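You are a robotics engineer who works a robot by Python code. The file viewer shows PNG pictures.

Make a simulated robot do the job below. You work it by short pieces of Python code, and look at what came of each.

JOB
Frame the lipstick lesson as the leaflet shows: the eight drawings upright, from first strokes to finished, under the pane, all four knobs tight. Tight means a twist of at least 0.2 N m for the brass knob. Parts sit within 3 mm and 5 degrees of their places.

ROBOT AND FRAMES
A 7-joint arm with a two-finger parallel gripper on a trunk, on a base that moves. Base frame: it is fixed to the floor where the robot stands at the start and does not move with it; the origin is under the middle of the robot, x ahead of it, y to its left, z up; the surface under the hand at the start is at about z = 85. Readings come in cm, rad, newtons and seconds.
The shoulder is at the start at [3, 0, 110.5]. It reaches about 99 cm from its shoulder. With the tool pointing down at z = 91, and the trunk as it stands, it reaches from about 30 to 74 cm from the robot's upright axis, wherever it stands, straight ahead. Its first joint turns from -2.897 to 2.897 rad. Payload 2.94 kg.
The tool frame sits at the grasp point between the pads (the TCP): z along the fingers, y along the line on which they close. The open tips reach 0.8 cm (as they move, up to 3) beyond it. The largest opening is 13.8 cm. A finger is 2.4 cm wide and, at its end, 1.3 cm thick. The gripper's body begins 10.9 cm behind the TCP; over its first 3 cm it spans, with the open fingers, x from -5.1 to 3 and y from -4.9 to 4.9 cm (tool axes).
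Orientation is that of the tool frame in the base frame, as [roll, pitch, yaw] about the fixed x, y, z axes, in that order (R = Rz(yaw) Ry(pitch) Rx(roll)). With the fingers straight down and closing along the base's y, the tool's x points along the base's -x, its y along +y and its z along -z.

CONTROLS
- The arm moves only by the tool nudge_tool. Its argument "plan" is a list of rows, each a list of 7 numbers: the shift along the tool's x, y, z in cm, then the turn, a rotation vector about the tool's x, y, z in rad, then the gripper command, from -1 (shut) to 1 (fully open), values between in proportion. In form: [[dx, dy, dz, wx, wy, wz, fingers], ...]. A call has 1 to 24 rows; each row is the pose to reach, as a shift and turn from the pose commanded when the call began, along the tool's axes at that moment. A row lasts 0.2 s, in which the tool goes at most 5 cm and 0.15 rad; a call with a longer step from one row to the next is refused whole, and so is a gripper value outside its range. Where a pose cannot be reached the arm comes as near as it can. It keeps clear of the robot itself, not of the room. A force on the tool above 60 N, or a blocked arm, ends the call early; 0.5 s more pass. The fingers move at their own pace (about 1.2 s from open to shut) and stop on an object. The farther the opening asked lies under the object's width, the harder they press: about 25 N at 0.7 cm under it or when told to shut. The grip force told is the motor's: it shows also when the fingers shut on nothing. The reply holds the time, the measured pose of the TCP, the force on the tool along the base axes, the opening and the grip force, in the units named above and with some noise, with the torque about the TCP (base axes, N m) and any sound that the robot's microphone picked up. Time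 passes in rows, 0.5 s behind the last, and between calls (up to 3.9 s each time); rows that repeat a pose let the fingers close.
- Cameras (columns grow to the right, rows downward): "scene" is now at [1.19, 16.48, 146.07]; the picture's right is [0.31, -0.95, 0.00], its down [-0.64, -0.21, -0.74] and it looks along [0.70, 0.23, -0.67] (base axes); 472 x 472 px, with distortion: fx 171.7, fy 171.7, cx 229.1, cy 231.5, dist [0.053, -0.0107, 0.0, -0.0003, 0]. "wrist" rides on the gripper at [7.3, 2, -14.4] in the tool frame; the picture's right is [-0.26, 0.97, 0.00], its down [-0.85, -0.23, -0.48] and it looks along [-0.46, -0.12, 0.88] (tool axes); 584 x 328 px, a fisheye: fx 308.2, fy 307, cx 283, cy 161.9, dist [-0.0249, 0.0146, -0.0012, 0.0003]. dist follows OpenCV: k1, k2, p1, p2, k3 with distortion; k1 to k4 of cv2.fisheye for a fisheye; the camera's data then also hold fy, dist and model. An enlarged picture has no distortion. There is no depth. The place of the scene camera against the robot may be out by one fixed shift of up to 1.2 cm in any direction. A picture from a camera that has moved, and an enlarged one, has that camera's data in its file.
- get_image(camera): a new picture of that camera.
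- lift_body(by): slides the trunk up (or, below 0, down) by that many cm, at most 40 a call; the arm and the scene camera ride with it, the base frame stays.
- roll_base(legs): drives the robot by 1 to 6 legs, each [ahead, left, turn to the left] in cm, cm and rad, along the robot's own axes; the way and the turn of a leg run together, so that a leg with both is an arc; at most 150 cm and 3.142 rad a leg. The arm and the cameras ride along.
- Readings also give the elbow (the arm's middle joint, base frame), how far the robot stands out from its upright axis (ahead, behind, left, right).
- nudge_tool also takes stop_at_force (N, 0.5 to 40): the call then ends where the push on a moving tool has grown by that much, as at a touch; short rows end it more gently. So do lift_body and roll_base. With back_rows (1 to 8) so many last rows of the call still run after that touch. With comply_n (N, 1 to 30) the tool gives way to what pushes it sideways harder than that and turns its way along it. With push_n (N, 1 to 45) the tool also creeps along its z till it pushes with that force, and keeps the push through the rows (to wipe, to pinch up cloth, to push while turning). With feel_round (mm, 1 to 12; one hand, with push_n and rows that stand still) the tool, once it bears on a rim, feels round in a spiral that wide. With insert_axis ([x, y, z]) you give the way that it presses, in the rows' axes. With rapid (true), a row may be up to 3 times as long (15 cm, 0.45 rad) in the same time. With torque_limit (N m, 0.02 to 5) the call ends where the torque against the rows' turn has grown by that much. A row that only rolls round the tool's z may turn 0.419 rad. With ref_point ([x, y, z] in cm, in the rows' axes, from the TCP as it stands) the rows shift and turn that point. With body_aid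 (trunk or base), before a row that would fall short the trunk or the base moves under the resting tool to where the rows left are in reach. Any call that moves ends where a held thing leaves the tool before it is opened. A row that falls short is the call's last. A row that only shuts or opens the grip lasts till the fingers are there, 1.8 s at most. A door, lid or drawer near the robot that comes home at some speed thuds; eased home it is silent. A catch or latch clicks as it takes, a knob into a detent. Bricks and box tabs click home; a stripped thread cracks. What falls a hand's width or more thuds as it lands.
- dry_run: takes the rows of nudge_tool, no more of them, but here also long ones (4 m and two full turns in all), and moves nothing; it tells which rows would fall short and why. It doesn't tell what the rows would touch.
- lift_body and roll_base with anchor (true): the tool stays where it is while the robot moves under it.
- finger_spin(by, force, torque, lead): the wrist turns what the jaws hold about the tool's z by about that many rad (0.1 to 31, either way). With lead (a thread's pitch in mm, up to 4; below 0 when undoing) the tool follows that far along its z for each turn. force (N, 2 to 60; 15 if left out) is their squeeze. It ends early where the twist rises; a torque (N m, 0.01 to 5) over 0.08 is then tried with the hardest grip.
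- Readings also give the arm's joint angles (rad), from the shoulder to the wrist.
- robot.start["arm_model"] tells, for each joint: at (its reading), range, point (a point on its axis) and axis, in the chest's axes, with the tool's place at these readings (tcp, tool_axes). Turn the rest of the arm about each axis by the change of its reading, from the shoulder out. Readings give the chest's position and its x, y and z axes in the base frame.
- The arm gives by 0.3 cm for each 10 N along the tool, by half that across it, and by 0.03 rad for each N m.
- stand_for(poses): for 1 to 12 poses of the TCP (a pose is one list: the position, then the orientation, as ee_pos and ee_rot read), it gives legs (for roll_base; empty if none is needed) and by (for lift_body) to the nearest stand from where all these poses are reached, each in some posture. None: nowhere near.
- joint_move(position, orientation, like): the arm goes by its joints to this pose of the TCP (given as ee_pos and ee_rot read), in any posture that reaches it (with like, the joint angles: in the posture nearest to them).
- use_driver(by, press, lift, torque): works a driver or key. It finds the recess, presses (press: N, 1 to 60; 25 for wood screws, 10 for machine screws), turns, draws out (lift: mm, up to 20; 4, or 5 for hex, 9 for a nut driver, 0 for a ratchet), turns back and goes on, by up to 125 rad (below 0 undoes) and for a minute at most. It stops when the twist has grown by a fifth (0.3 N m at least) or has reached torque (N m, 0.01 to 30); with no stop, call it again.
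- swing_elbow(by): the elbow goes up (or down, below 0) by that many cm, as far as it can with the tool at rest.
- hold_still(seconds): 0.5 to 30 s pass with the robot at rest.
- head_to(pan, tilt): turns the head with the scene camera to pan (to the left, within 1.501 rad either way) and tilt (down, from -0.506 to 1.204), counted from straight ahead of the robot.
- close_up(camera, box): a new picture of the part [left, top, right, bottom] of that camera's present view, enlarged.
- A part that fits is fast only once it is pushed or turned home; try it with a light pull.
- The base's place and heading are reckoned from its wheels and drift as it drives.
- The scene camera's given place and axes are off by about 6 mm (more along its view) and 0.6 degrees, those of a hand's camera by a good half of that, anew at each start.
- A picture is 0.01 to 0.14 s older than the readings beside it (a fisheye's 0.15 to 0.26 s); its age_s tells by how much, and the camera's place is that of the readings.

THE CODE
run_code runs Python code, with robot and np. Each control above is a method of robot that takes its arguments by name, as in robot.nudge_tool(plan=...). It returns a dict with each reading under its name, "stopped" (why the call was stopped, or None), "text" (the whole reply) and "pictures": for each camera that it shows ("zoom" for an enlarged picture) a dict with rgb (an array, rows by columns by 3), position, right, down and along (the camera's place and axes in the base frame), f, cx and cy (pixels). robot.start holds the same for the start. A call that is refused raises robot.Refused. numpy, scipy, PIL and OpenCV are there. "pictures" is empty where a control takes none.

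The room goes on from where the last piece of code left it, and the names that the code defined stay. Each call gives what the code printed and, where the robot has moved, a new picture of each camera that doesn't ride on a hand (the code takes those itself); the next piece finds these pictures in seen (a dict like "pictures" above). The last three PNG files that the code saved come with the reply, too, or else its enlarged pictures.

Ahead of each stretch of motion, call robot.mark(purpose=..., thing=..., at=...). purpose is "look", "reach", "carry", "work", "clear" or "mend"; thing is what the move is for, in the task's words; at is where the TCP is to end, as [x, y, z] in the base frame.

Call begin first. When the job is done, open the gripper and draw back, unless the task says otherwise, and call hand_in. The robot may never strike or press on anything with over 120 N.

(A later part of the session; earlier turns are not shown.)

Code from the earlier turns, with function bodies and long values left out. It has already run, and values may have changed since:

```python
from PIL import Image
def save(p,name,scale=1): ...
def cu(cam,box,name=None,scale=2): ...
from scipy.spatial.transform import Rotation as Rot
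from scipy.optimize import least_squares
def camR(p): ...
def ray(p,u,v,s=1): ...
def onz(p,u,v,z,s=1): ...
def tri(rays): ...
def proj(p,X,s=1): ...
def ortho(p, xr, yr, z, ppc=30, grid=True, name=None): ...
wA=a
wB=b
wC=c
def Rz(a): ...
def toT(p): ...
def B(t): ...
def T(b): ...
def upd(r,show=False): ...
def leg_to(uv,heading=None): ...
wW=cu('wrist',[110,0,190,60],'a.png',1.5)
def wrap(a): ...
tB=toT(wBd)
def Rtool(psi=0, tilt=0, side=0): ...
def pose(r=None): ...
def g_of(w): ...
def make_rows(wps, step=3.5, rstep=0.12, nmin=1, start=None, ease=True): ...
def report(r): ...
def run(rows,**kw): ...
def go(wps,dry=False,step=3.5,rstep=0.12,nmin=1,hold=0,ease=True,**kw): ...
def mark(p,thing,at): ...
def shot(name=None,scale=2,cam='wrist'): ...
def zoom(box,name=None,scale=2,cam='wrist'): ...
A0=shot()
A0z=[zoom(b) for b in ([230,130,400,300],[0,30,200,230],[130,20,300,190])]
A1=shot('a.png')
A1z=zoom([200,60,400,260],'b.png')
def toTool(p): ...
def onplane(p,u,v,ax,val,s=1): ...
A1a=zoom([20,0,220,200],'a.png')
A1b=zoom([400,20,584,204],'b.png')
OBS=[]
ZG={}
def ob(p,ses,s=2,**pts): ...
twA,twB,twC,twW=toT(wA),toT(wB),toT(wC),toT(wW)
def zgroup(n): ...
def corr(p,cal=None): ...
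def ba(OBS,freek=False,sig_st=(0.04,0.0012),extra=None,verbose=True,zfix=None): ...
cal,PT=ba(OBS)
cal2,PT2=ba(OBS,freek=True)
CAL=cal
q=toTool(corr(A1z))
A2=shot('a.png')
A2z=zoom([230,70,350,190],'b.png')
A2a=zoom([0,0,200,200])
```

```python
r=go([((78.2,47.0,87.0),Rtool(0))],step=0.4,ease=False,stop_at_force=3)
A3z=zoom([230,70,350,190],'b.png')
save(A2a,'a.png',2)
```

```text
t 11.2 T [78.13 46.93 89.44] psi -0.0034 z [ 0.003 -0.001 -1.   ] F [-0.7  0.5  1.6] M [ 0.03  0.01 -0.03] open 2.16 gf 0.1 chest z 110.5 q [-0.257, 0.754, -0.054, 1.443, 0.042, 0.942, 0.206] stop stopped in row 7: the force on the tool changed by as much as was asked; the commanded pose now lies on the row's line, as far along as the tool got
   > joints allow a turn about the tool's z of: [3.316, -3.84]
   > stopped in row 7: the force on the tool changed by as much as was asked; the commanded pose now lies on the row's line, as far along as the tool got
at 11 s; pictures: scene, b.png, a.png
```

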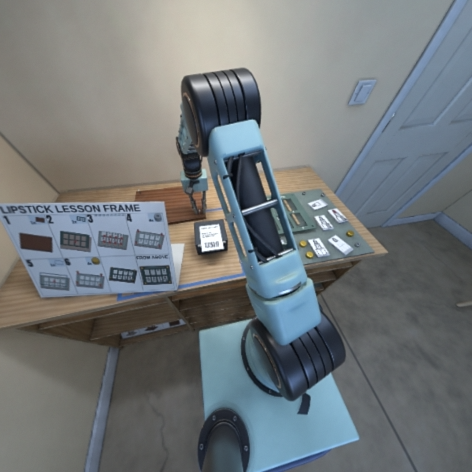

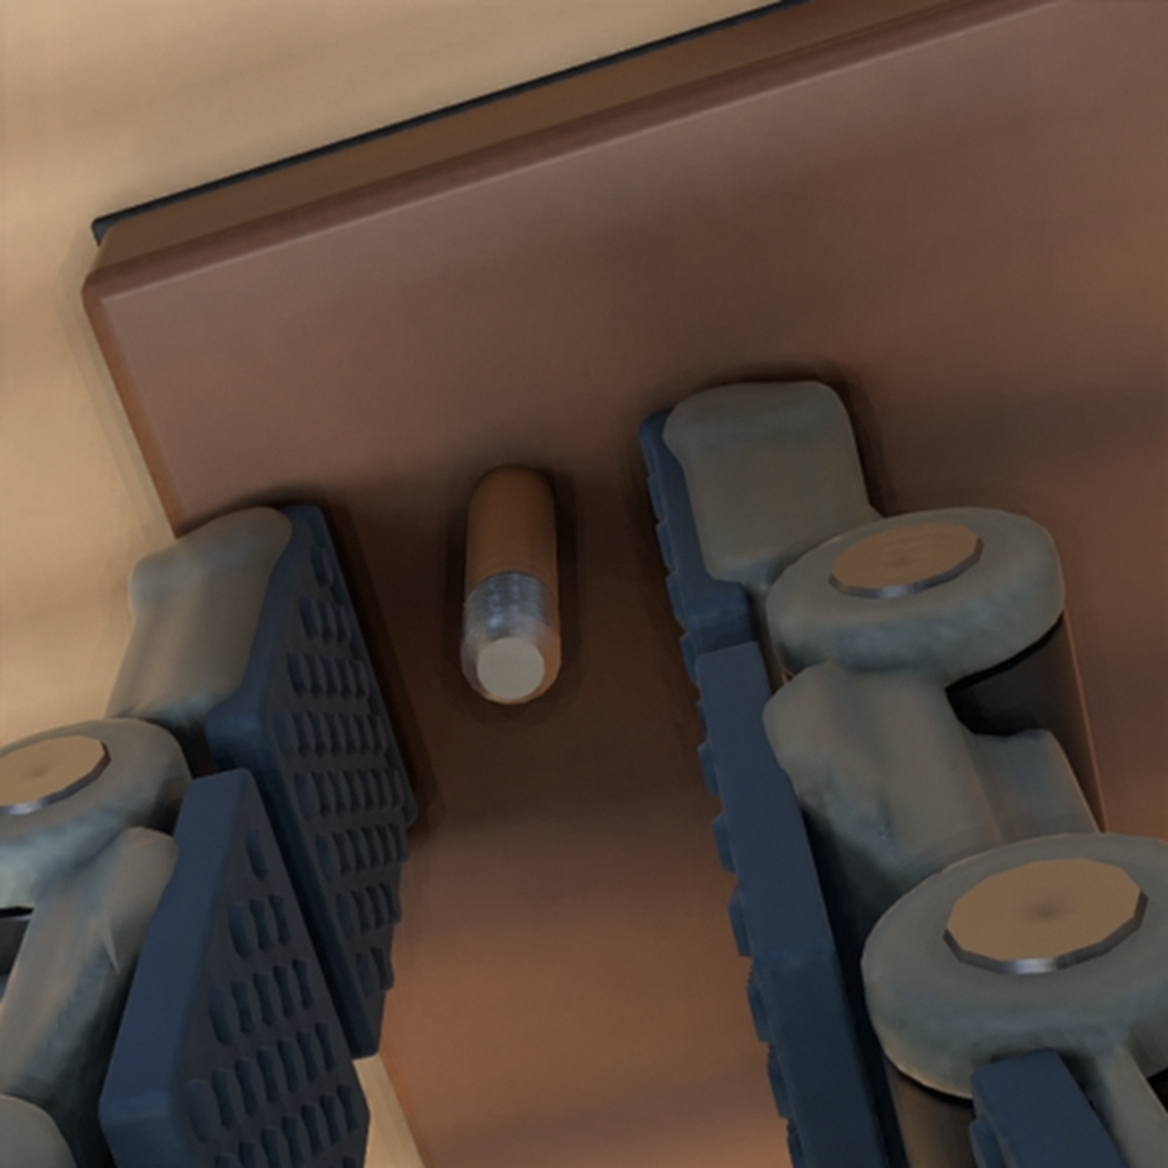

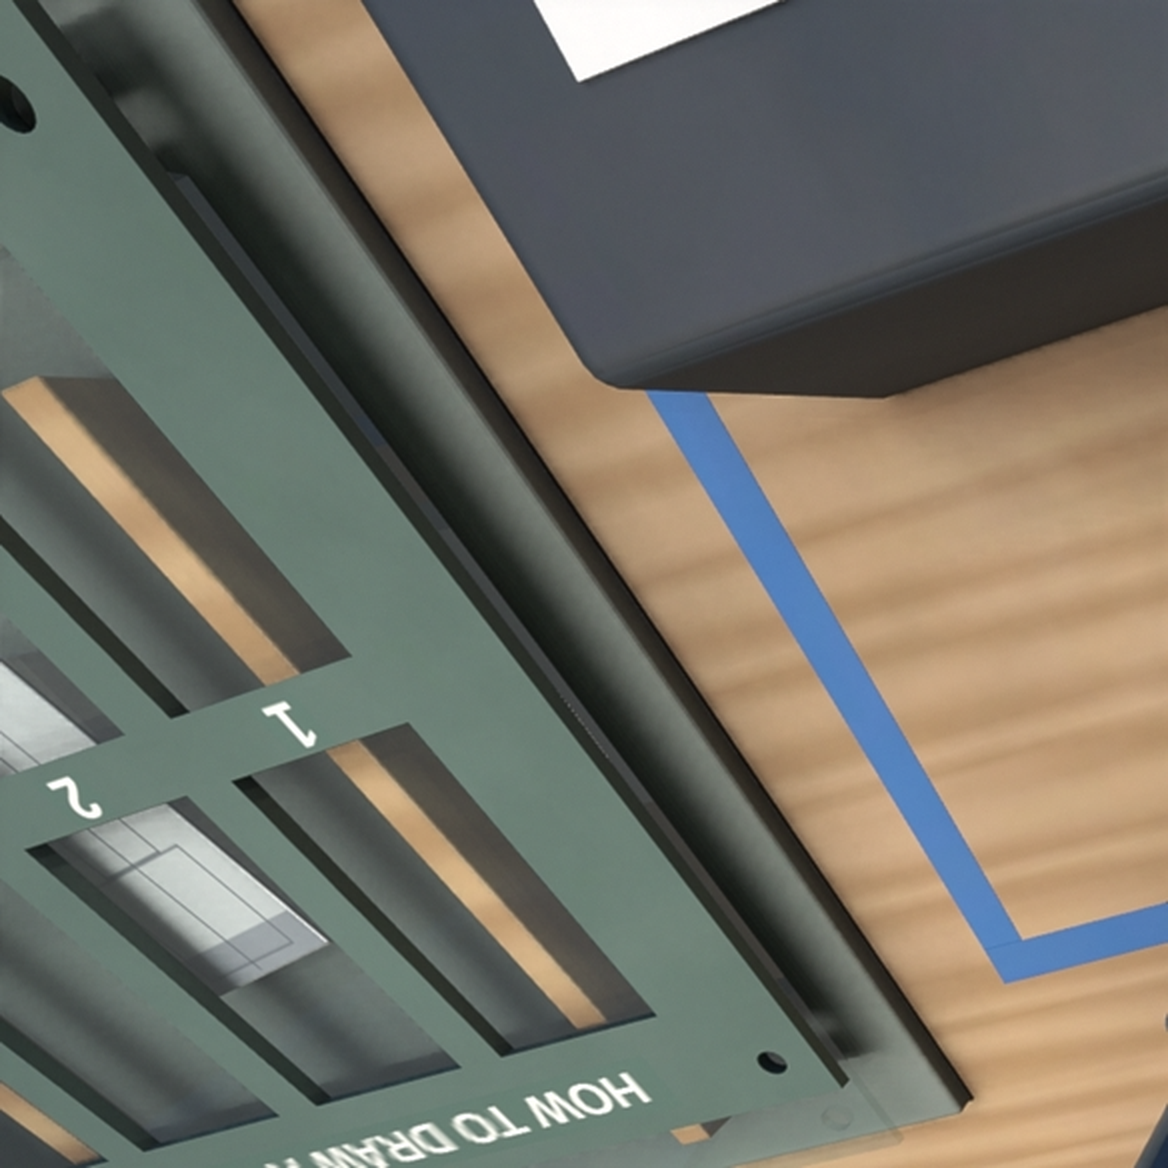

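```python
ob(A2z,1,sFRt=(527,561),sFRb=(526,425),bFR=(143,228))
ob(A3z,1,sFRt=(510,669),sFRb=(511,507),bFR=(91,292))
ob(A2a,1,mhBL=(771,1062),w5BL=(351,656),w5BR=(173,719),w1BL=(656,1016),w1BR=(503,1057),w2BL=(461,1067),w2BR=(320,1105),w3BL=(278,1116),w3BR=(148,1151),w1FL=(407,723),w1FR=(232,780),w2FL=(187,796),w2FR=(25,850),w6BL=(123,735),tapeBRi=(1021,940),tapeBR=(1005,983))
ob(A1a,1,w1FL=(781,708),w1FR=(654,746),w2FL=(619,757),w2FR=(499,792))
ob(A2,1,sBLt=(1122,453),sBLb=(1104,432))
OBS[:]=[o for o in OBS if not (o[0] is A0z[1] and o[2] in('w5BR',)) and not (o[0] is A1a and o[2]=='c4a')]
cal,PT=ba(OBS)
cal2,PT2=ba(OBS,freek=True,sig_st=(0.3,0.005))
cal3,PT3=ba(OBS,freek=True,sig_st=(0.3,0.005),zfix={'board':(86.47,0.05)})
for n in ['mhFL','mhFR','mhBL','mhBR','sFRb','sFRt','sBRb','sBRt','sBLb','sBLt','sFLb','sFLt','bFR','bBR','tapeFR','tapeBR']: print(n,PT[n],PT2[n],PT3[n])
for s in (A0,A1,A2,A3z): 
    q=toTool(s); print(q['position'],q['right'],q['along'])
```

```text
rms 1.16 dr [-0.0022, 0.002, -0.008] +- [0.0012, 0.0014, 0.0024] dt [-0.049  0.016  0.006] +- [0.349 0.35  0.35 ] k -0.0 0.0
{'board': 85.35, 'card': 85.65, 'mat': 86.6, 'sp': 85.92, 'studtop': 88.03, 'table': 83.96}
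sessions [[-0.451 -0.123 -0.006]]
stations [[-0.0003, 0.0008, 0.0004, 0.0001, 0.0043, -0.0079], [-0.0009, -0.0004, 0.0001, 0.0145, -0.0094, 0.0891], [0.0024, -0.0025, -0.0012, -0.0592, 0.0121, -0.1804], [-0.0017, 0.0002, -0.0001, 0.0055, 0.0983, 0.0282], [0.0005, 0.002, 0.0005, 0.0385, -0.1051, 0.071]]
worst [('w6BL', 1, np.float64(3.7)), ('sBLt', 1, np.float64(3.5)), ('w3BR', 0, np.float64(2.9)), ('sBLb', 1, np.float64(2.7)), ('w8BL', 1, np.float64(2.5))]
rms 1.11 dr [-0.0025, -0.0016, -0.0024] +- [0.0039, 0.0034, 0.0051] dt [-0.001  0.001  0.001] +- [0.35 0.35 0.35] k -0.0005 0.0073
{'board': 85.54, 'card': 85.8, 'mat': 86.74, 'sp': 86.07, 'studtop': 88.21, 'table': 84.12}
sessions [[-0.242 -0.352 -0.006]]
stations [[0.0005, 0.0012, 0.0006, 0.0043, 0.0395, -0.0728], [-0.0023, -0.0013, 0.0001, 0.1445, -0.0387, 0.1874], [0.0032, -0.0024, -0.0013, -0.0768, 0.0382, -0.2344], [-0.0009, 0.0002, -0.0011, -0.0634, 0.1192, 0.0853], [-0.0023, 0.0012, -0.0, -0.0093, -0.1574, 0.035]]
worst [('sBLt', 1, np.float64(4.3)), ('w6BL', 1, np.float64(3.7)), ('w8BL', 1, np.float64(2.4)), ('w3BR', 0, np.float64(2.4)), ('w6BL', 0, np.float64(2.2))]
rms 1.11 dr [-0.0029, -0.0017, -0.0025] +- [0.0039, 0.0034, 0.0051] dt [-0.005  0.226 -0.416] +- [0.35  0.329 0.272] k 0.0004 0.0073
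{'board': 86.46, 'card': 86.7, 'mat': 87.64, 'sp': 86.98, 'studtop': 89.1, 'table': 85.05}
sessions [[-0.556 -0.796 -0.006]]
stations [[0.0006, 0.0014, 0.0007, 0.0097, 0.0115, -0.0205], [-0.0025, -0.0013, 0.0001, 0.1148, 0.074, 0.3301], [0.003, -0.0024, -0.0013, -0.0555, 0.0313, -0.3071], [-0.0006, -0.0001, -0.0012, -0.062, 0.17, -0.1265], [-0.0025, 0.0011, -0.0001, -0.0105, -0.121, -0.1815]]
worst [('sBLt', 1, np.float64(4.4)), ('w6BL', 1, np.float64(3.7)), ('w8BL', 1, np.float64(2.4)), ('w3BR', 0, np.float64(2.3)), ('w6BL', 0, np.float64(2.2))]
mhFL [60.588 27.849 86.6  ] [60.438 27.964 86.742] [60.499 28.221 87.639]
mhFR [61.143  0.373 86.6  ] [60.811  0.526 86.742] [60.869  1.099 87.639]
mhBL [80.991 28.244 86.6  ] [80.794 28.218 86.742] [80.62  28.47  87.639]
mhBR [81.578  0.771 86.6  ] [81.207  0.786 86.742] [81.031  1.354 87.639]
sFRb [77.653 47.132 85.35 ] [77.565 47.079 85.535] [77.422 47.11  86.46 ]
sFRt [77.655 47.134 88.03 ] [77.557 47.086 88.209] [77.413 47.117 89.099]
sBRb [98.146 48.052 85.35 ] [97.993 47.864 85.535] [97.608 47.885 86.46 ]
sBRt [97.977 48.031 88.03 ] [97.821 47.846 88.209] [97.441 47.868 89.099]
sBLb [96.864 75.518 85.35 ] [96.87  75.214 85.535] [96.495 74.904 86.46 ]
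sBLt [96.713 75.444 88.03 ] [96.715 75.142 88.209] [96.344 74.838 89.099]
sFLb [76.419 74.498 85.35 ] [76.52  74.362 85.535] [76.388 74.06  86.46 ]
sFLt [76.309 74.485 88.03 ] [76.41  74.345 88.209] [76.278 74.048 89.099]
bFR [75.524 44.855 85.35 ] [75.442 44.835 85.535] [75.326 44.896 86.46 ]
bBR [100.308  45.945  85.35 ] [100.13   45.752  85.535] [99.72  45.799 86.46 ]
tapeFR [45.259 32.912 83.957] [45.213 33.147 84.119] [45.452 33.343 85.045]
tapeBR [81.583 33.665 83.957] [81.415 33.629 84.119] [81.235 33.816 85.045]
[  7.346   1.908 -14.426] [-0.264  0.965 -0.001] [-0.459 -0.125  0.88 ]
[  7.42    2.071 -14.356] [-0.262  0.965  0.   ] [-0.462 -0.126  0.878]
[  7.243   1.994 -14.423] [-0.26   0.966  0.003] [-0.459 -0.126  0.88 ]
[  7.308   2.088 -14.233] [-0.259  0.966  0.001] [-0.459 -0.124  0.88 ]
at 11 s; pictures: none, as the robot has not moved
```

```python
NOM_P=np.array([7.32,1.98,-14.39])
_r=np.array([-0.2610,0.9654,0]);_a=np.array([-0.459,-0.1241,0.8798]);_r/=np.linalg.norm(_r);_a-=_r*(_a@_r);_a/=np.linalg.norm(_a)
NOM_R=np.array([_r,np.cross(_a,_r),_a]).T
def cam_tool(p):
    R=camR(p)@NOM_R.T; return np.array(p['position'])-R@NOM_P,R
def intool(p,cal=None):
    q=dict(p); q['position']=NOM_P; q['right'],q['down'],q['along']=NOM_R.T; return corr(q,cal)
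for s in (A0,A1,A2,A3z): print(cam_tool(s)[0],s['tool'][0], Rot.from_matrix(s['tool'][1].T@cam_tool(s)[1]).as_rotvec())
for c in (cal,cal3):
    print('open',[onplane(intool(tB,c),*px,2,0.8,2) for px in [(806,42),(818,222)]],[onplane(intool(A0z[1],c),*px,2,0.8,2) for px in [(1062,745),(1116,847)]])
    print('3.53',[onplane(intool(A1z,c),*px,2,2.93,2) for px in [(611,304),(312,386),(369,555)]])
    print('2.16',[onplane(intool(A2z,c),*px,2,2.97,2) for px in [(644,420),(315,508),(412,818)]])
f1=A0z[1]; save(tB,'a.png',2)
im=Image.fromarray(A0z[1]['rgb']).crop((470,350,584,500)).resize((912,1200),Image.BICUBIC); im.save('b.png')
im=Image.fromarray(tB['rgb']).crop((385,0,499,180)).resize((912,1440),Image.BICUBIC); im.save('a.png')
```

```text
[ 56.668  55.2   116.846] [ 56.697  55.281 116.81 ] [-0.001 -0.     0.003]
[ 73.974  46.098 104.843] [ 74.029  46.036 104.85 ] [ 0.001 -0.003  0.001]
[78.203 46.855 91.377] [78.127 46.871 91.34 ] [ 0.003  0.    -0.001]
[78.143 47.046 89.285] [78.126 46.934 89.44 ] [ 0.001  0.    -0.002]
open [array([1.455, 6.733, 0.8  ]), array([-0.818,  6.72 ,  0.8  ])] [array([ 1.314, -6.554,  0.8  ]), array([-0.949, -6.506,  0.8  ])]
3.53 [array([1.394, 1.853, 2.93 ]), array([ 1.308, -1.623,  2.93 ]), array([-0.911, -1.609,  2.93 ])]
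2.16 [array([1.345, 1.179, 2.97 ]), array([ 1.305, -1.004,  2.97 ]), array([-1.003, -1.003,  2.97 ])]
open [array([1.237, 6.875, 0.8  ]), array([-1.107,  6.845,  0.8  ])] [array([ 1.178, -6.825,  0.8  ]), array([-1.156, -6.792,  0.8  ])]
3.53 [array([1.227, 1.844, 2.93 ]), array([ 1.162, -1.727,  2.93 ]), array([-1.118, -1.728,  2.93 ])]
2.16 [array([1.181, 1.152, 2.97 ]), array([ 1.155, -1.091,  2.97 ]), array([-1.216, -1.106,  2.97 ])]
at 11 s; pictures: b.png, a.png
```

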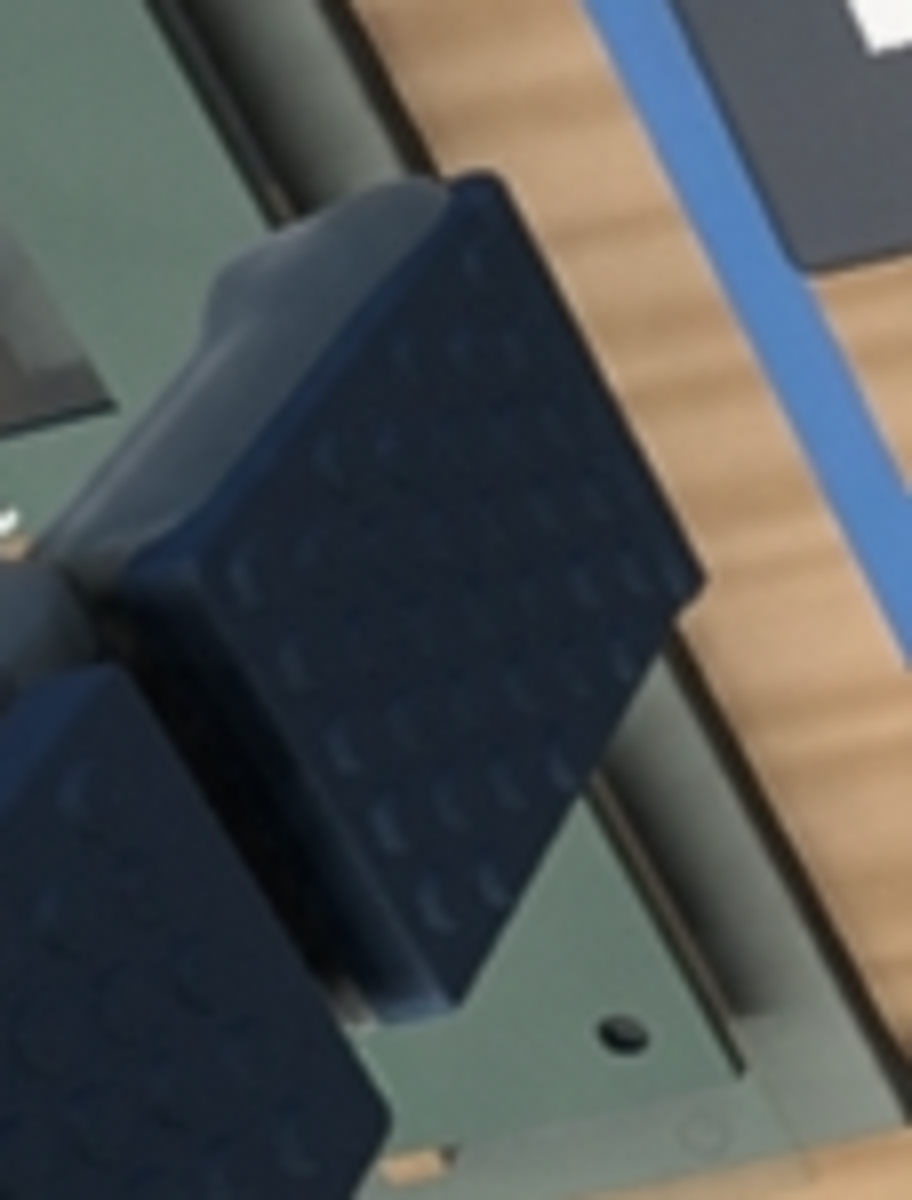

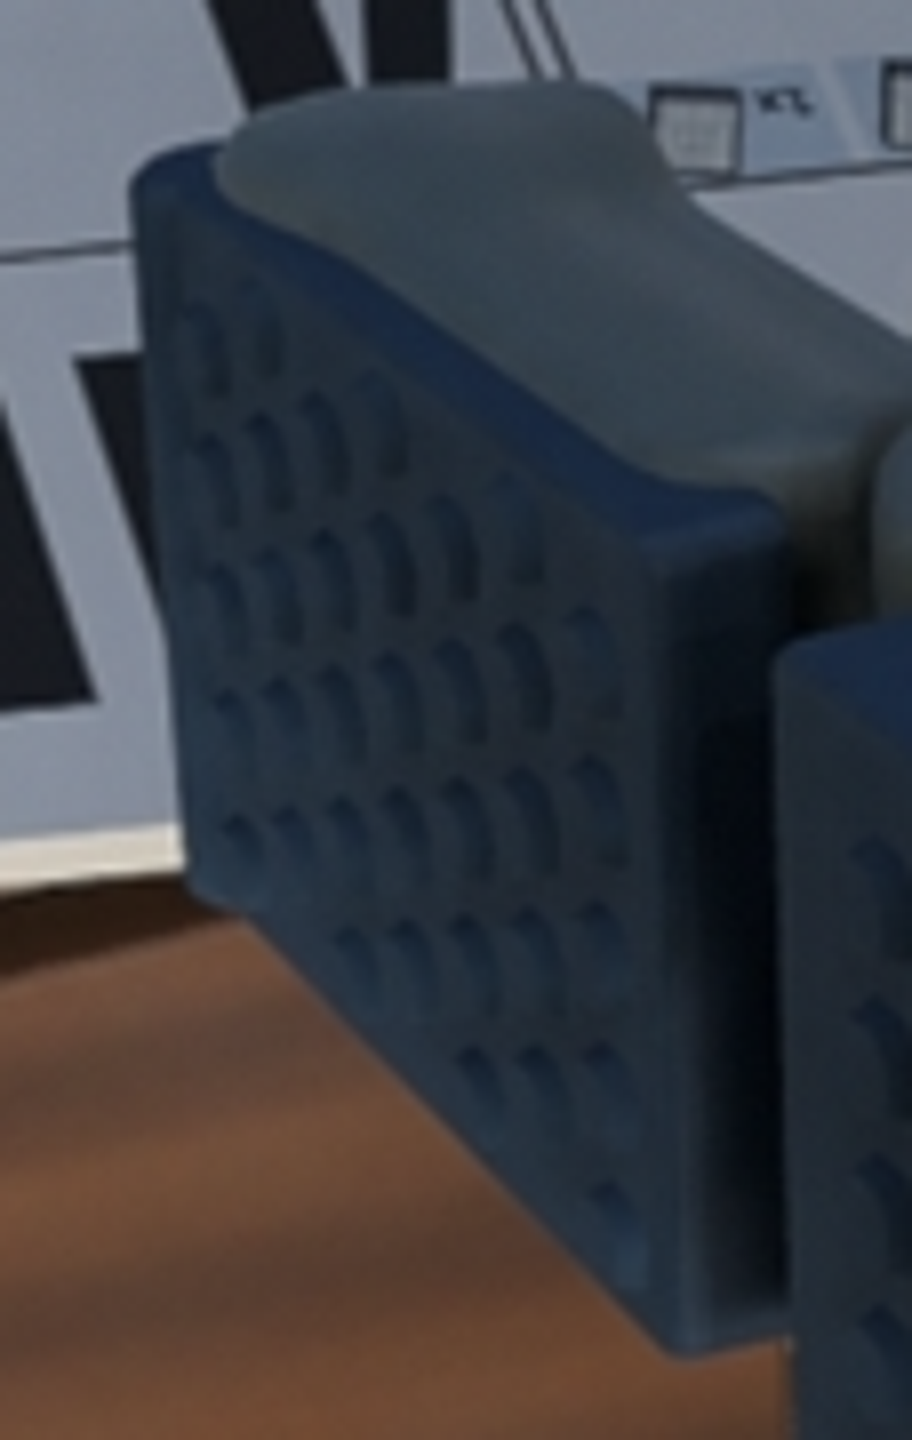

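```python
FING=[(tB,(805,39),(1.15,6.9,0.8)),(tB,(817,222),(-1.15,6.9,0.8)),(A0z[1],(1064,744),(1.15,-6.9,0.8)),(A0z[1],(1116,845),(-1.15,-6.9,0.8)),
      (A1z,(611,304),(1.15,1.78,2.93)),(A1z,(312,386),(1.15,-1.78,2.93)),(A1z,(369,555),(-1.15,-1.78,2.93)),(A2z,(644,420),(1.15,1.11,2.97)),(A2z,(315,508),(1.15,-1.11,2.97)),(A2z,(412,818),(-1.15,-1.11,2.97))]
def fing(dr,dt,k):
    c=dict(dr=dr,dt=dt,k=1+k); e=[]
    for p,px,X in FING: e+=list((onplane(intool(p,c),*px,2,X[2],2)-X)[:2]/0.06)
    return np.array(e)
CAL,PT=ba(OBS,sig_st=(0.15,0.003),extra=fing,zfix={'board':(86.4,0.1)})
print(fing(CAL['dr'],CAL['dt'],0)*0.06)
c2a=corr(A2a); c1a=corr(A1a)
print('printer BR bot',onz(c2a,887,398,85,2),'back edge',onz(c2a,1167,304,85,2),'top',tri([ray(c2a,615,383,2),ray(c1a,1033,522,2)]))
print('tray BL',onz(c2a,958,1113,85.4,2),onz(c2a,971,1098,85,2),onz(c2a,232,0,85,2))
print('foot edge',onz(corr(A1b),0,176,85,2),onz(corr(A1b),1160,5,85,2),'strut',onz(corr(A1b),95,122,85.2,2))
for n in ['mhFL','mhFR','mhBL','mhBR','sFRb','sFRt','sBRb','sBRt','sBLb','sBLt','sFLb','sFLt','bFR','bBR','bBL']: print(n,PT[n])
def drag(path,c,cen,r0):
    th=0;cen=np.array(cen,float);p=cen+r0
    for tgt in path:
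        tgt=np.array(tgt,float);d=(tgt-p)/100
        for i in range(100):
            r=Rz(th)[:2,:2]@r0; th+=(r[0]*d[1]-r[1]*d[0])/(c*c+r@r); p=p+d
    return th,p
S0={k:PT['s'+k+'t'][:2] for k in('FR','FL','BR','BL')}; cen=np.mean(list(S0.values()),0); r0=S0['FR']-cen
for tgt in [(72,34),(72,35),(71.5,36),(72.5,34)]:
    for c in (12,20):
        th,p=drag([tgt],c,cen,r0); f=lambda X:p+Rz(th)[:2,:2]@(X-S0['FR'])
        print(tgt,c,np.degrees(th).round(1),{k:f(v).round(1).tolist() for k,v in S0.items()},'corners',f(PT['bFR'][:2]).round(1),f(PT['bFR'][:2]+[-1.0,24]).round(1),f(PT['bFR'][:2]+[-1.3,31.5]).round(1))
```

```text
rms 1.11 dr [-0.0027, -0.0022, -0.0011] +- [0.0018, 0.0023, 0.0028] dt [-0.023  0.282 -0.57 ] +- [0.046 0.038 0.067] k -0.0 0.0
{'board': 86.35, 'card': 86.58, 'mat': 87.53, 'sp': 86.86, 'studtop': 89.0, 'table': 84.91}
sessions [[-0.305 -0.562 -0.006]]
stations [[0.0003, 0.0016, 0.0008, 0.0016, 0.0122, -0.0228], [-0.0023, -0.0006, -0.0001, 0.1314, 0.0111, 0.2182], [0.0031, -0.002, -0.0014, -0.0755, 0.0308, -0.27], [-0.001, -0.0002, -0.0006, -0.0543, 0.136, 0.0071], [-0.0017, 0.0011, -0.0003, -0.0055, -0.13, -0.0397]]
worst [('sBLt', 1, np.float64(4.6)), ('w6BL', 1, np.float64(3.7)), ('w8BL', 1, np.float64(2.4)), ('w3BR', 0, np.float64(2.4)), ('w6BL', 0, np.float64(2.3))]
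[ 0.087  0.003 -0.018 -0.033  0.018  0.012 -0.007  0.017  0.053  0.047 -0.008  0.003 -0.009 -0.001  0.008  0.019 -0.016 -0.025 -0.109 -0.043]
printer BR bot [67.514 38.249 85.   ] back edge [67.539 44.517 85.   ] top (array([67.531, 38.629, 92.571]), [0.051, 0.051])
tray BL [85.099 30.294 85.4  ] [84.931 30.633 85.   ] [59.067 30.376 85.   ]
foot edge [64.225 60.235 85.   ] [69.095 93.564 85.   ] strut [63.647 63.103 85.2  ]
mhFL [60.409 28.06  87.528]
mhFR [60.751  0.753 87.528]
mhBL [80.679 28.292 87.528]
mhBR [81.058  0.989 87.528]
sFRb [77.481 47.074 86.345]
sFRt [77.474 47.08  89.001]
sBRb [97.821 47.835 86.345]
sBRt [97.655 47.816 89.001]
sBLb [96.742 75.072 86.345]
sBLt [96.594 75.006 89.001]
sFLb [76.472 74.239 86.345]
sFLt [76.363 74.229 89.001]
bFR [75.365 44.845 86.345]
bBR [99.946 45.73  86.345]
bBL [98.733 77.315 86.345]
(72, 34) 12 5.0 {'FR': [72.0, 34.0], 'FL': [68.5, 60.9], 'BR': [92.0, 36.5], 'BL': [88.6, 63.5]} corners [70.1 31.6] [67.  55.4] [66.1 62.9]
(72, 34) 20 3.4 {'FR': [72.0, 34.0], 'FL': [69.3, 61.0], 'BR': [92.1, 35.9], 'BL': [89.4, 63.0]} corners [70.  31.6] [67.6 55.5] [66.8 63. ]
(72, 35) 12 4.1 {'FR': [72.0, 35.0], 'FL': [69.0, 62.0], 'BR': [92.1, 37.2], 'BL': [89.1, 64.2]} corners [70.1 32.6] [67.4 56.5] [66.5 64. ]
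(72, 35) 20 2.8 {'FR': [72.0, 35.0], 'FL': [69.6, 62.1], 'BR': [92.1, 36.7], 'BL': [89.7, 63.8]} corners [70.  32.7] [67.8 56.6] [67.2 64.1]
(71.5, 36) 12 2.4 {'FR': [71.5, 36.0], 'FL': [69.3, 63.1], 'BR': [91.6, 37.6], 'BL': [89.5, 64.7]} corners [69.5 33.7] [67.5 57.6] [66.9 65.1]
(71.5, 36) 20 1.6 {'FR': [71.5, 36.0], 'FL': [69.6, 63.1], 'BR': [91.7, 37.3], 'BL': [89.8, 64.5]} corners [69.5 33.7] [67.8 57.7] [67.3 65.2]
(72.5, 34) 12 5.7 {'FR': [72.5, 34.0], 'FL': [68.7, 60.9], 'BR': [92.5, 36.7], 'BL': [88.7, 63.7]} corners [70.6 31.6] [67.2 55.3] [66.2 62.8]
(72.5, 34) 20 3.9 {'FR': [72.5, 34.0], 'FL': [69.5, 61.0], 'BR': [92.6, 36.1], 'BL': [89.7, 63.2]} corners [70.5 31.6] [67.9 55.5] [67.1 63. ]
at 11 s; pictures: none, as the robot has not moved
```

```python
brd=np.array([PT['bFR'][:2],PT['bFR'][:2]+[-1.2,31.6],PT['bBL'][:2],PT['bBR'][:2]])
def drag2(path,c):
    th=0;p=S0['FR'].copy();m1=m2=m3=99
    for tgt in path:
        d=(np.array(tgt,float)-p)/100
        for i in range(100):
            r=Rz(th)[:2,:2]@r0; th+=(r[0]*d[1]-r[1]*d[0])/(c*c+r@r); p=p+d
            C=p+(brd-S0['FR'])@Rz(th)[:2,:2].T
            fu=lambda v:np.interp(v,C[:2,1],C[:2,0])
            m1=min(m1,fu(50.3)-67.5,fu(38.3)-67.5);m2=min(m2,C[0,1]-30.6);m3=min(m3,C[1,0]-(64.2+(C[1,1]-60.2)*0.146))
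    return round(np.degrees(th)+2.1,1),np.round([m1,m2,m3],1),{k:(p+Rz(th)[:2,:2]@(v-S0['FR'])).round(1).tolist() for k,v in S0.items()}
for path in [[(71.3,35)],[(76,37),(71.3,35)],[(77,37),(71.3,35)],[(77.5,36),(71.3,34.5)],[(75,36.5),(71.3,36.5)],[(71.3,37)],[(71,38)]]:
    for c in (12,20): print(path,c,*drag2(path,c))
```

```text
[(71.3, 35)] 12 5.1 [0.2 2.1 1.7] {'FR': [71.3, 35.0], 'FL': [68.8, 62.1], 'BR': [91.4, 36.8], 'BL': [88.9, 63.9]}
[(71.3, 35)] 20 4.2 [0.5 2.1 2.1] {'FR': [71.3, 35.0], 'FL': [69.2, 62.1], 'BR': [91.4, 36.5], 'BL': [89.4, 63.6]}
[(76, 37), (71.3, 35)] 12 3.6 [0.6 2.1 2.5] {'FR': [71.3, 35.0], 'FL': [69.5, 62.1], 'BR': [91.5, 36.2], 'BL': [89.7, 63.4]}
[(76, 37), (71.3, 35)] 20 3.5 [0.6 2.1 2.5] {'FR': [71.3, 35.0], 'FL': [69.5, 62.1], 'BR': [91.5, 36.2], 'BL': [89.7, 63.4]}
[(77, 37), (71.3, 35)] 12 3.1 [0.7 2.1 2.7] {'FR': [71.3, 35.0], 'FL': [69.7, 62.1], 'BR': [91.5, 36.1], 'BL': [89.9, 63.3]}
[(77, 37), (71.3, 35)] 20 3.3 [0.7 2.1 2.6] {'FR': [71.3, 35.0], 'FL': [69.6, 62.1], 'BR': [91.5, 36.2], 'BL': [89.8, 63.3]}
[(77.5, 36), (71.3, 34.5)] 12 3.2 [0.7 1.6 2.7] {'FR': [71.3, 34.5], 'FL': [69.7, 61.6], 'BR': [91.5, 35.6], 'BL': [89.9, 62.8]}
[(77.5, 36), (71.3, 34.5)] 20 3.5 [0.6 1.6 2.6] {'FR': [71.3, 34.5], 'FL': [69.5, 61.6], 'BR': [91.5, 35.7], 'BL': [89.7, 62.9]}
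[(75, 36.5), (71.3, 36.5)] 12 2.2 [1.  3.4 2.9] {'FR': [71.3, 36.5], 'FL': [70.1, 63.6], 'BR': [91.5, 37.3], 'BL': [90.4, 64.5]}
[(75, 36.5), (71.3, 36.5)] 20 2.6 [1.  3.5 2.7] {'FR': [71.3, 36.5], 'FL': [70.0, 63.6], 'BR': [91.5, 37.4], 'BL': [90.2, 64.6]}
[(71.3, 37)] 12 3.2 [0.8 4.1 2.3] {'FR': [71.3, 37.0], 'FL': [69.7, 64.1], 'BR': [91.5, 38.1], 'BL': [89.9, 65.3]}
[(71.3, 37)] 20 2.8 [0.9 4.1 2.5] {'FR': [71.3, 37.0], 'FL': [69.8, 64.1], 'BR': [91.5, 38.0], 'BL': [90.1, 65.2]}
[(71, 38)] 12 1.7 [0.9 5.2 2.6] {'FR': [71.0, 38.0], 'FL': [70.1, 65.2], 'BR': [91.2, 38.6], 'BL': [90.3, 65.8]}
[(71, 38)] 20 1.8 [0.9 5.2 2.6] {'FR': [71.0, 38.0], 'FL': [70.0, 65.2], 'BR': [91.2, 38.6], 'BL': [90.2, 65.8]}
at 11 s; pictures: none, as the robot has not moved
```

```python
mark('carry','back board',(71.9,34.9,89.8))
p,R=pose()
r=go([((78.0,47.0,89.8),Rtool(0))],nmin=1)
r=run([[0,0,0,0,0,0,-1]])
B1=zoom([230,70,350,190],'a.png')
r=go([((76.7,37.6,89.8),Rtool(0))],step=1.0,stop_at_force=22)
B2=shot('b.png')
```

```text
t 11.9 T [78.07 47.12 89.76] psi -0.0024 z [-0.005 -0.001 -1.   ] F [0.  0.4 0.7] M [-0.06  0.01  0.03] open 2.16 gf 0.1 chest z 110.51 q [-0.257, 0.75, -0.052, 1.438, 0.045, 0.958, 0.206] stop None
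   > joints allow a turn about the tool's z of: [3.316, -3.84]
t 12.6 T [78.06 47.13 89.74] psi -0.0024 z [-0.005 -0.001 -1.   ] F [-0.1 -0.7  0.2] M [ 0.03 -0.02 -0.03] open 0.56 gf 23.7 chest z 110.51 q [-0.257, 0.75, -0.051, 1.438, 0.045, 0.958, 0.206] stop None
   > mean force: [-0.19, 0.1, 0.28]
   > joints allow a turn about the tool's z of: [3.316, -3.84]
t 16.9 T [76.74 37.77 89.85] psi 0.0036 z [ 0.003  0.007 -1.   ] F [1.3 3.5 1.1] M [ 0.14 -0.   -0.02] open 0.56 gf 24.2 chest z 110.35 q [-0.096, 0.679, -0.054, 1.573, 0.051, 0.888, 0.031] stop None
   > joints allow a turn about the tool's z of: [3.665, -3.665]
at 17 s; pictures: scene, a.png, b.png
```

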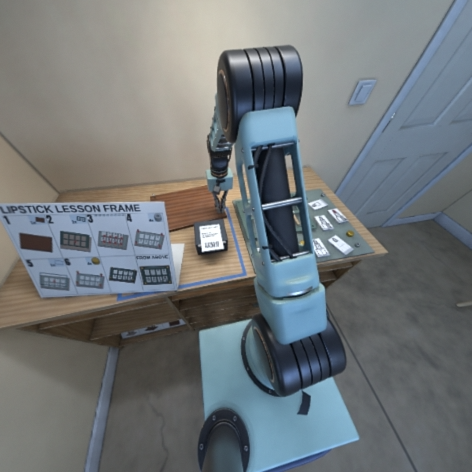

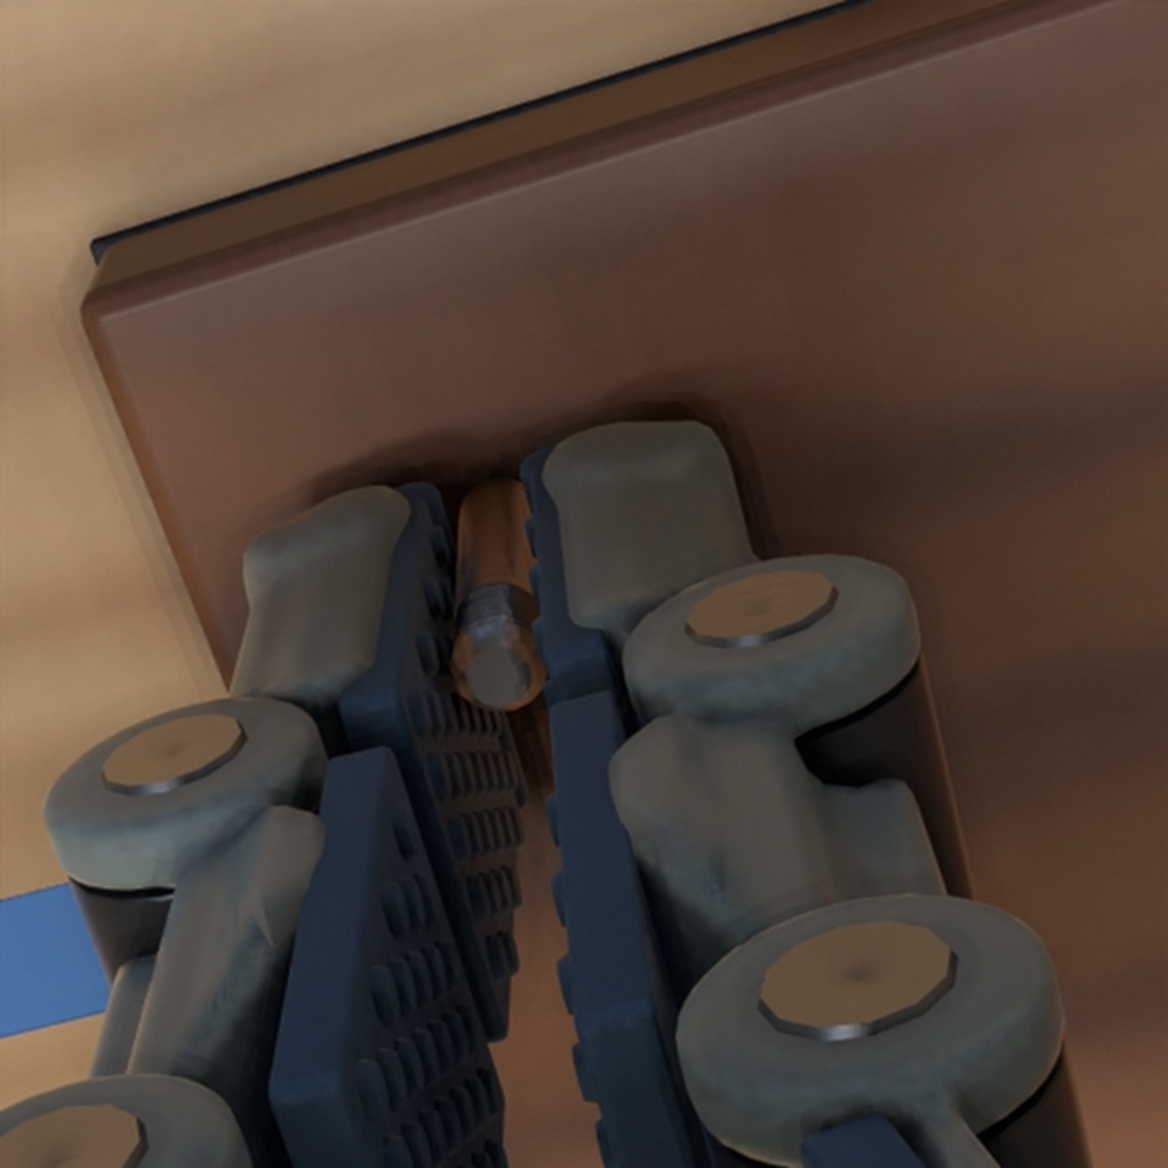

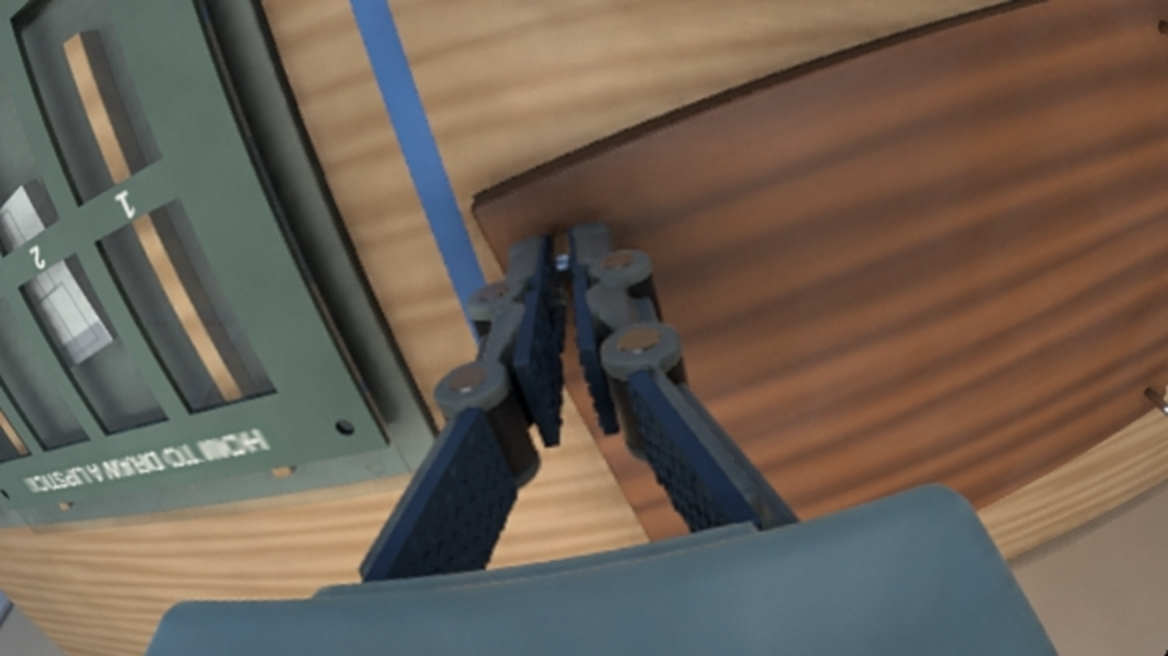

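```python
c=corr(B2)
a=onz(c,473,207,86.35,2);b=onz(c,1040,4,86.35,2);b2=onz(c,800,74,86.35,2);e=onz(c,650,538,86.35,2)
print(a,b,b2,e,np.degrees(np.arctan2(-(b-a)[0],(b-a)[1])),np.degrees(np.arctan2((e-a)[1],(e-a)[0])))
print(drag2([(76.1,37.8)],12),drag2([(76.1,37.8)],20))
print(cam_tool(B2)[0],B2['tool'][0],cam_tool(B1)[0],B1['tool'][0])
def eecam(p):
    t,R=p['tool']; q=dict(p); q['position']=t+R@NOM_P; q['right'],q['down'],q['along']=(R@NOM_R).T; return q
tB['tool']=A0['tool']; twW['tool']=A0['tool']
for p in (twA,twB,twC): p['tool']=pose(robot.start)
O2=[(eecam(o[0]),)+o[1:] for o in OBS]
_=ba(O2,sig_st=(0.15,0.003),extra=fing,zfix={'board':(86.4,0.1)})
```

```text
[74.253 35.304 86.35 ] [70.94  56.683 86.35 ] [72.477 46.268 86.35 ] [90.664 37.823 86.35 ] 8.807081377648048 8.725722108816626
(np.float64(10.0), array([4.2, 4.7, 3.7]), {'FR': [76.1, 37.8], 'FL': [71.3, 64.5], 'BR': [96.0, 41.3], 'BL': [91.2, 68.1]}) (np.float64(7.3), array([4.8, 4.8, 5. ]), {'FR': [76.1, 37.8], 'FL': [72.5, 64.7], 'BR': [96.1, 40.4], 'BL': [92.6, 67.4]})
[76.76  37.712 89.772] [76.739 37.775 89.85 ] [77.982 47.062 89.652] [78.065 47.133 89.74 ]
rms 1.11 dr [-0.0037, -0.0032, -0.0003] +- [0.0018, 0.0023, 0.0028] dt [-0.006  0.263 -0.565] +- [0.046 0.038 0.067] k -0.0 0.0
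{'board': 86.36, 'card': 86.61, 'mat': 87.55, 'sp': 86.88, 'studtop': 89.01, 'table': 84.94}
sessions [[-0.232 -0.547 -0.008]]
stations [[0.0008, 0.0018, 0.0009, 0.0015, 0.0278, -0.052], [-0.0013, -0.0006, 0.0025, 0.0323, 0.0469, 0.2159], [0.0009, -0.0024, -0.0005, -0.0431, -0.0608, -0.287], [-0.0014, 0.0003, -0.0027, -0.0129, -0.0329, -0.0498], [-0.0008, 0.0004, -0.0011, 0.0201, 0.0659, 0.0855]]
worst [('sBLt', 1, np.float64(4.3)), ('w6BL', 1, np.float64(3.7)), ('w8BL', 1, np.float64(2.5)), ('w3BR', 0, np.float64(2.4)), ('w6BL', 0, np.float64(2.2))]
at 17 s; pictures: none, as the robot has not moved
```

```python
print(drag2([(76.1,37.8),(71.4,35.6)],15))
r=go([((71.9,35.5,89.8),Rtool(0))],step=0.8,stop_at_force=12)
B3=shot('b.png'); c=corr(B3)
B3a=zoom([330,0,560,200],'a.png')
```

```text
(np.float64(3.3), array([0.8, 2.7, 2.6]), {'FR': [71.4, 35.6], 'FL': [69.7, 62.7], 'BR': [91.6, 36.8], 'BL': [89.9, 63.9]})
t 19.5 T [72.1  35.39 89.82] psi -0.0034 z [ 0.005  0.001 -1.   ] F [3.7 2.3 0.2] M [ 0.09 -0.05 -0.08] open 0.56 gf 24.2 chest z 110.35 q [-0.068, 0.569, -0.061, 1.775, 0.047, 0.796, -0.002] stop None
   > joints allow a turn about the tool's z of: [3.84, -3.84]
at 20 s; pictures: scene, b.png, a.png
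```

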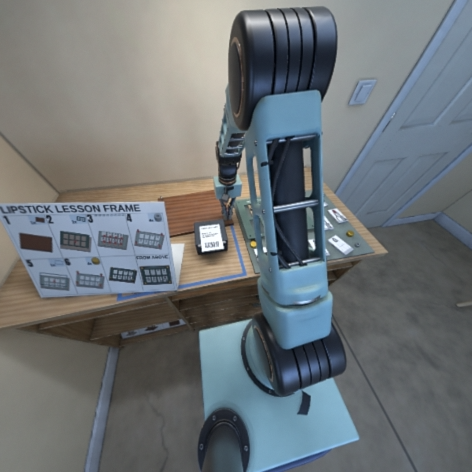

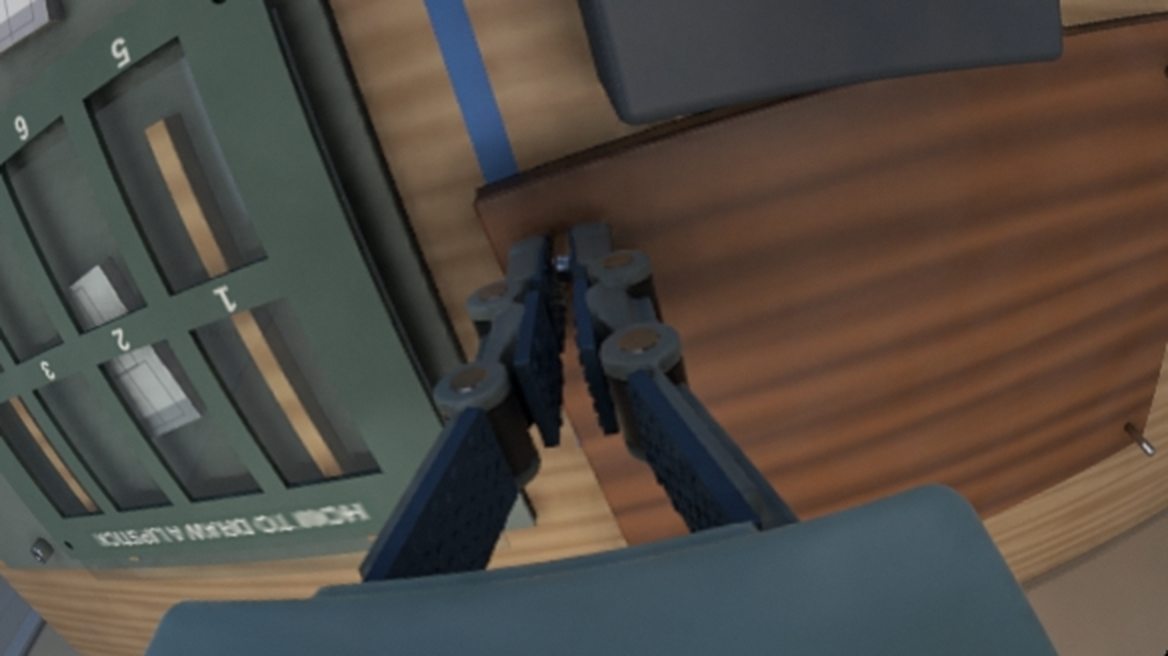

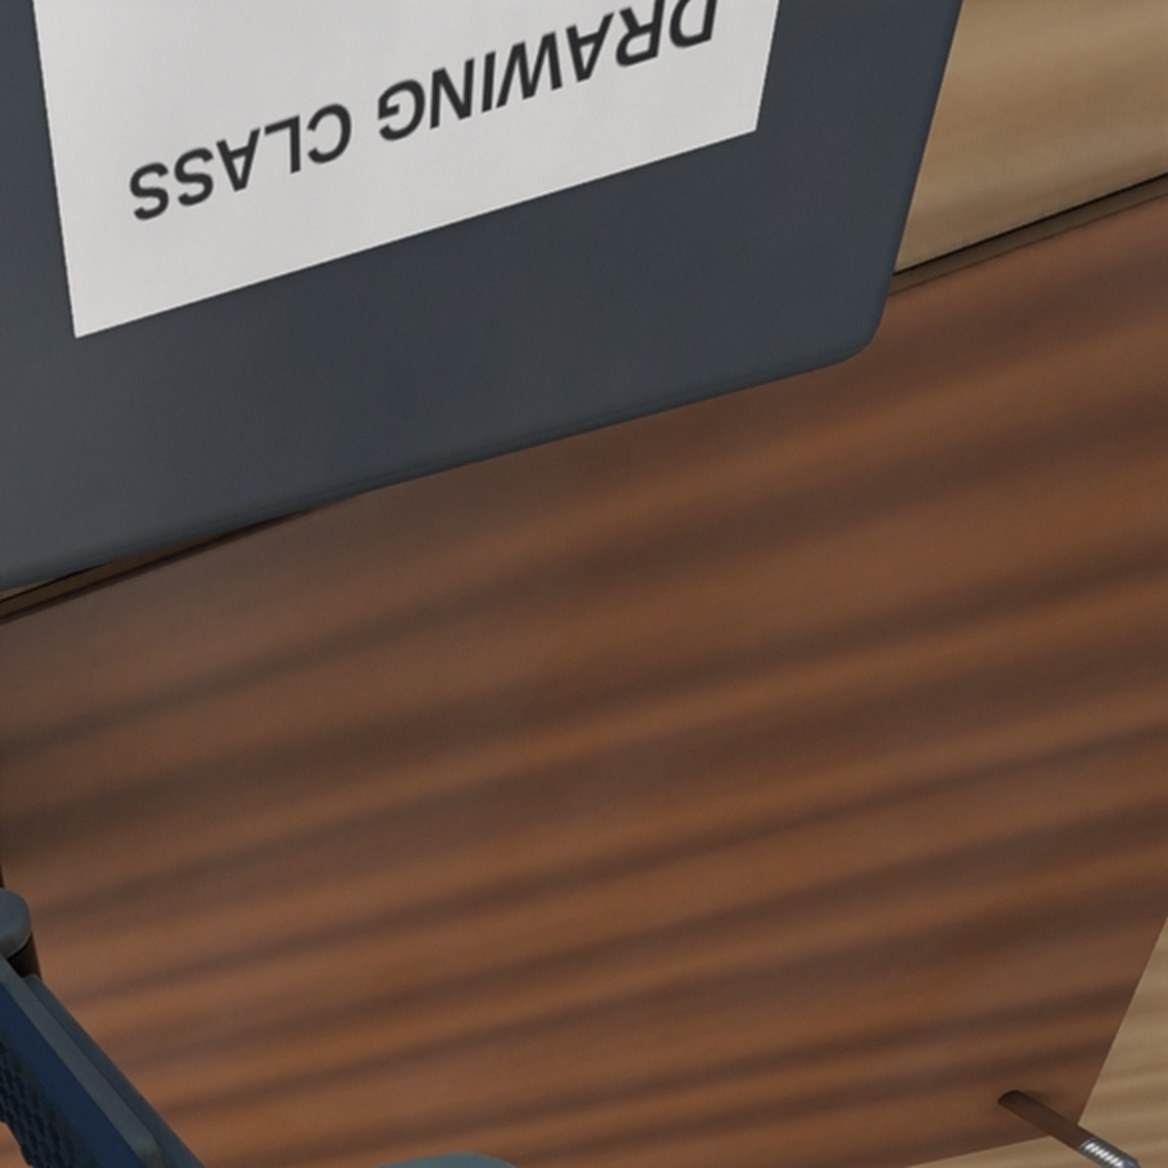

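```python
c=corr(B3); ca=corr(B3a)
print('FR corner',onz(c,476,202,86.35,2),'edge',onz(ca,1167,190,86.35,2),onz(ca,0,622,86.35,2),'BL stud',onz(ca,1010,1100,86.35,2))
for n in sorted(PT):
    if n[0]=='w': print(n,PT[n][:2].round(2),end='; ')
mark('clear','back board',(72,35.5,95))
r=run([[0,0,0,0,0,0,g_of(2.0)]])
mark('reach','mat',(73,14.6,100))
r=go([((72.1,35.2,95),Rtool(0),2.2),((72.5,29,99.5),None,3),((73,14.6,100),None,3.2)],hold=1)
C1=shot('a.png'); C1z=zoom([170,20,400,250],'b.png'); C1b=zoom([400,30,584,260],'c.png')
```

```text
FR corner [69.421 33.186 86.35 ] edge [67.162 59.346 86.35 ] [68.982 39.086 86.35 ] BL stud [89.262 63.919 86.35 ]
w1BL [78.59 26.33]; w1BR [78.66 21.47]; w1FL [70.54 26.22]; w1FR [70.59 21.38]; w2BL [78.67 20.12]; w2BR [78.75 15.33]; w2FL [70.64 20.05]; w2FR [70.68 15.17]; w3BL [78.75 13.97]; w3BR [78.84  9.16]; w3FR [70.79  9.01]; w4BL [78.8   7.74]; w4BR [78.86  2.95]; w4FL [70.81  7.72]; w4FR [70.86  2.83]; w5BL [69.03 26.2 ]; w5BR [69.11 21.33]; w5FL [61.02 26.13]; w5FR [61.07 21.25]; w6BL [69.13 19.99]; w6BR [69.18 15.17]; w6FR [61.16 15.08]; w7BL [69.2  13.84]; w7BR [69.26  9.01]; w7FL [61.19 13.8 ]; w7FR [61.23  8.89]; w8BL [69.28  7.63]; w8BR [69.37  2.85]; w8FL [61.28  7.61]; w8FR [61.31  2.73]; t 20.5 T [72.08 35.4  89.82] psi -0.0034 z [ 0.005  0.001 -1.   ] F [-0.6 -0.3  0.4] M [ 0.    0.   -0.01] open 1.99 gf 0.0 chest z 110.35 q [-0.07, 0.571, -0.061, 1.773, 0.047, 0.796, -0.002] stop None
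   > mean force: [0.28, -0.03, 0.0]
   > joints allow a turn about the tool's z of: [3.84, -3.84]
t 23.3 T [ 72.95  14.38 100.05] psi 0.0076 z [-0.009 -0.006 -1.   ] F [ 0.1 -0.6 -0.1] M [ 0.    0.01 -0.02] open 3.18 gf 0.1 chest z 110.35 q [0.283, 0.546, -0.127, 1.48, 0.065, 1.124, -0.417] stop None
   > joints allow a turn about the tool's z of: [4.014, -3.316]
at 23 s; pictures: scene, a.png, b.png, c.png
```

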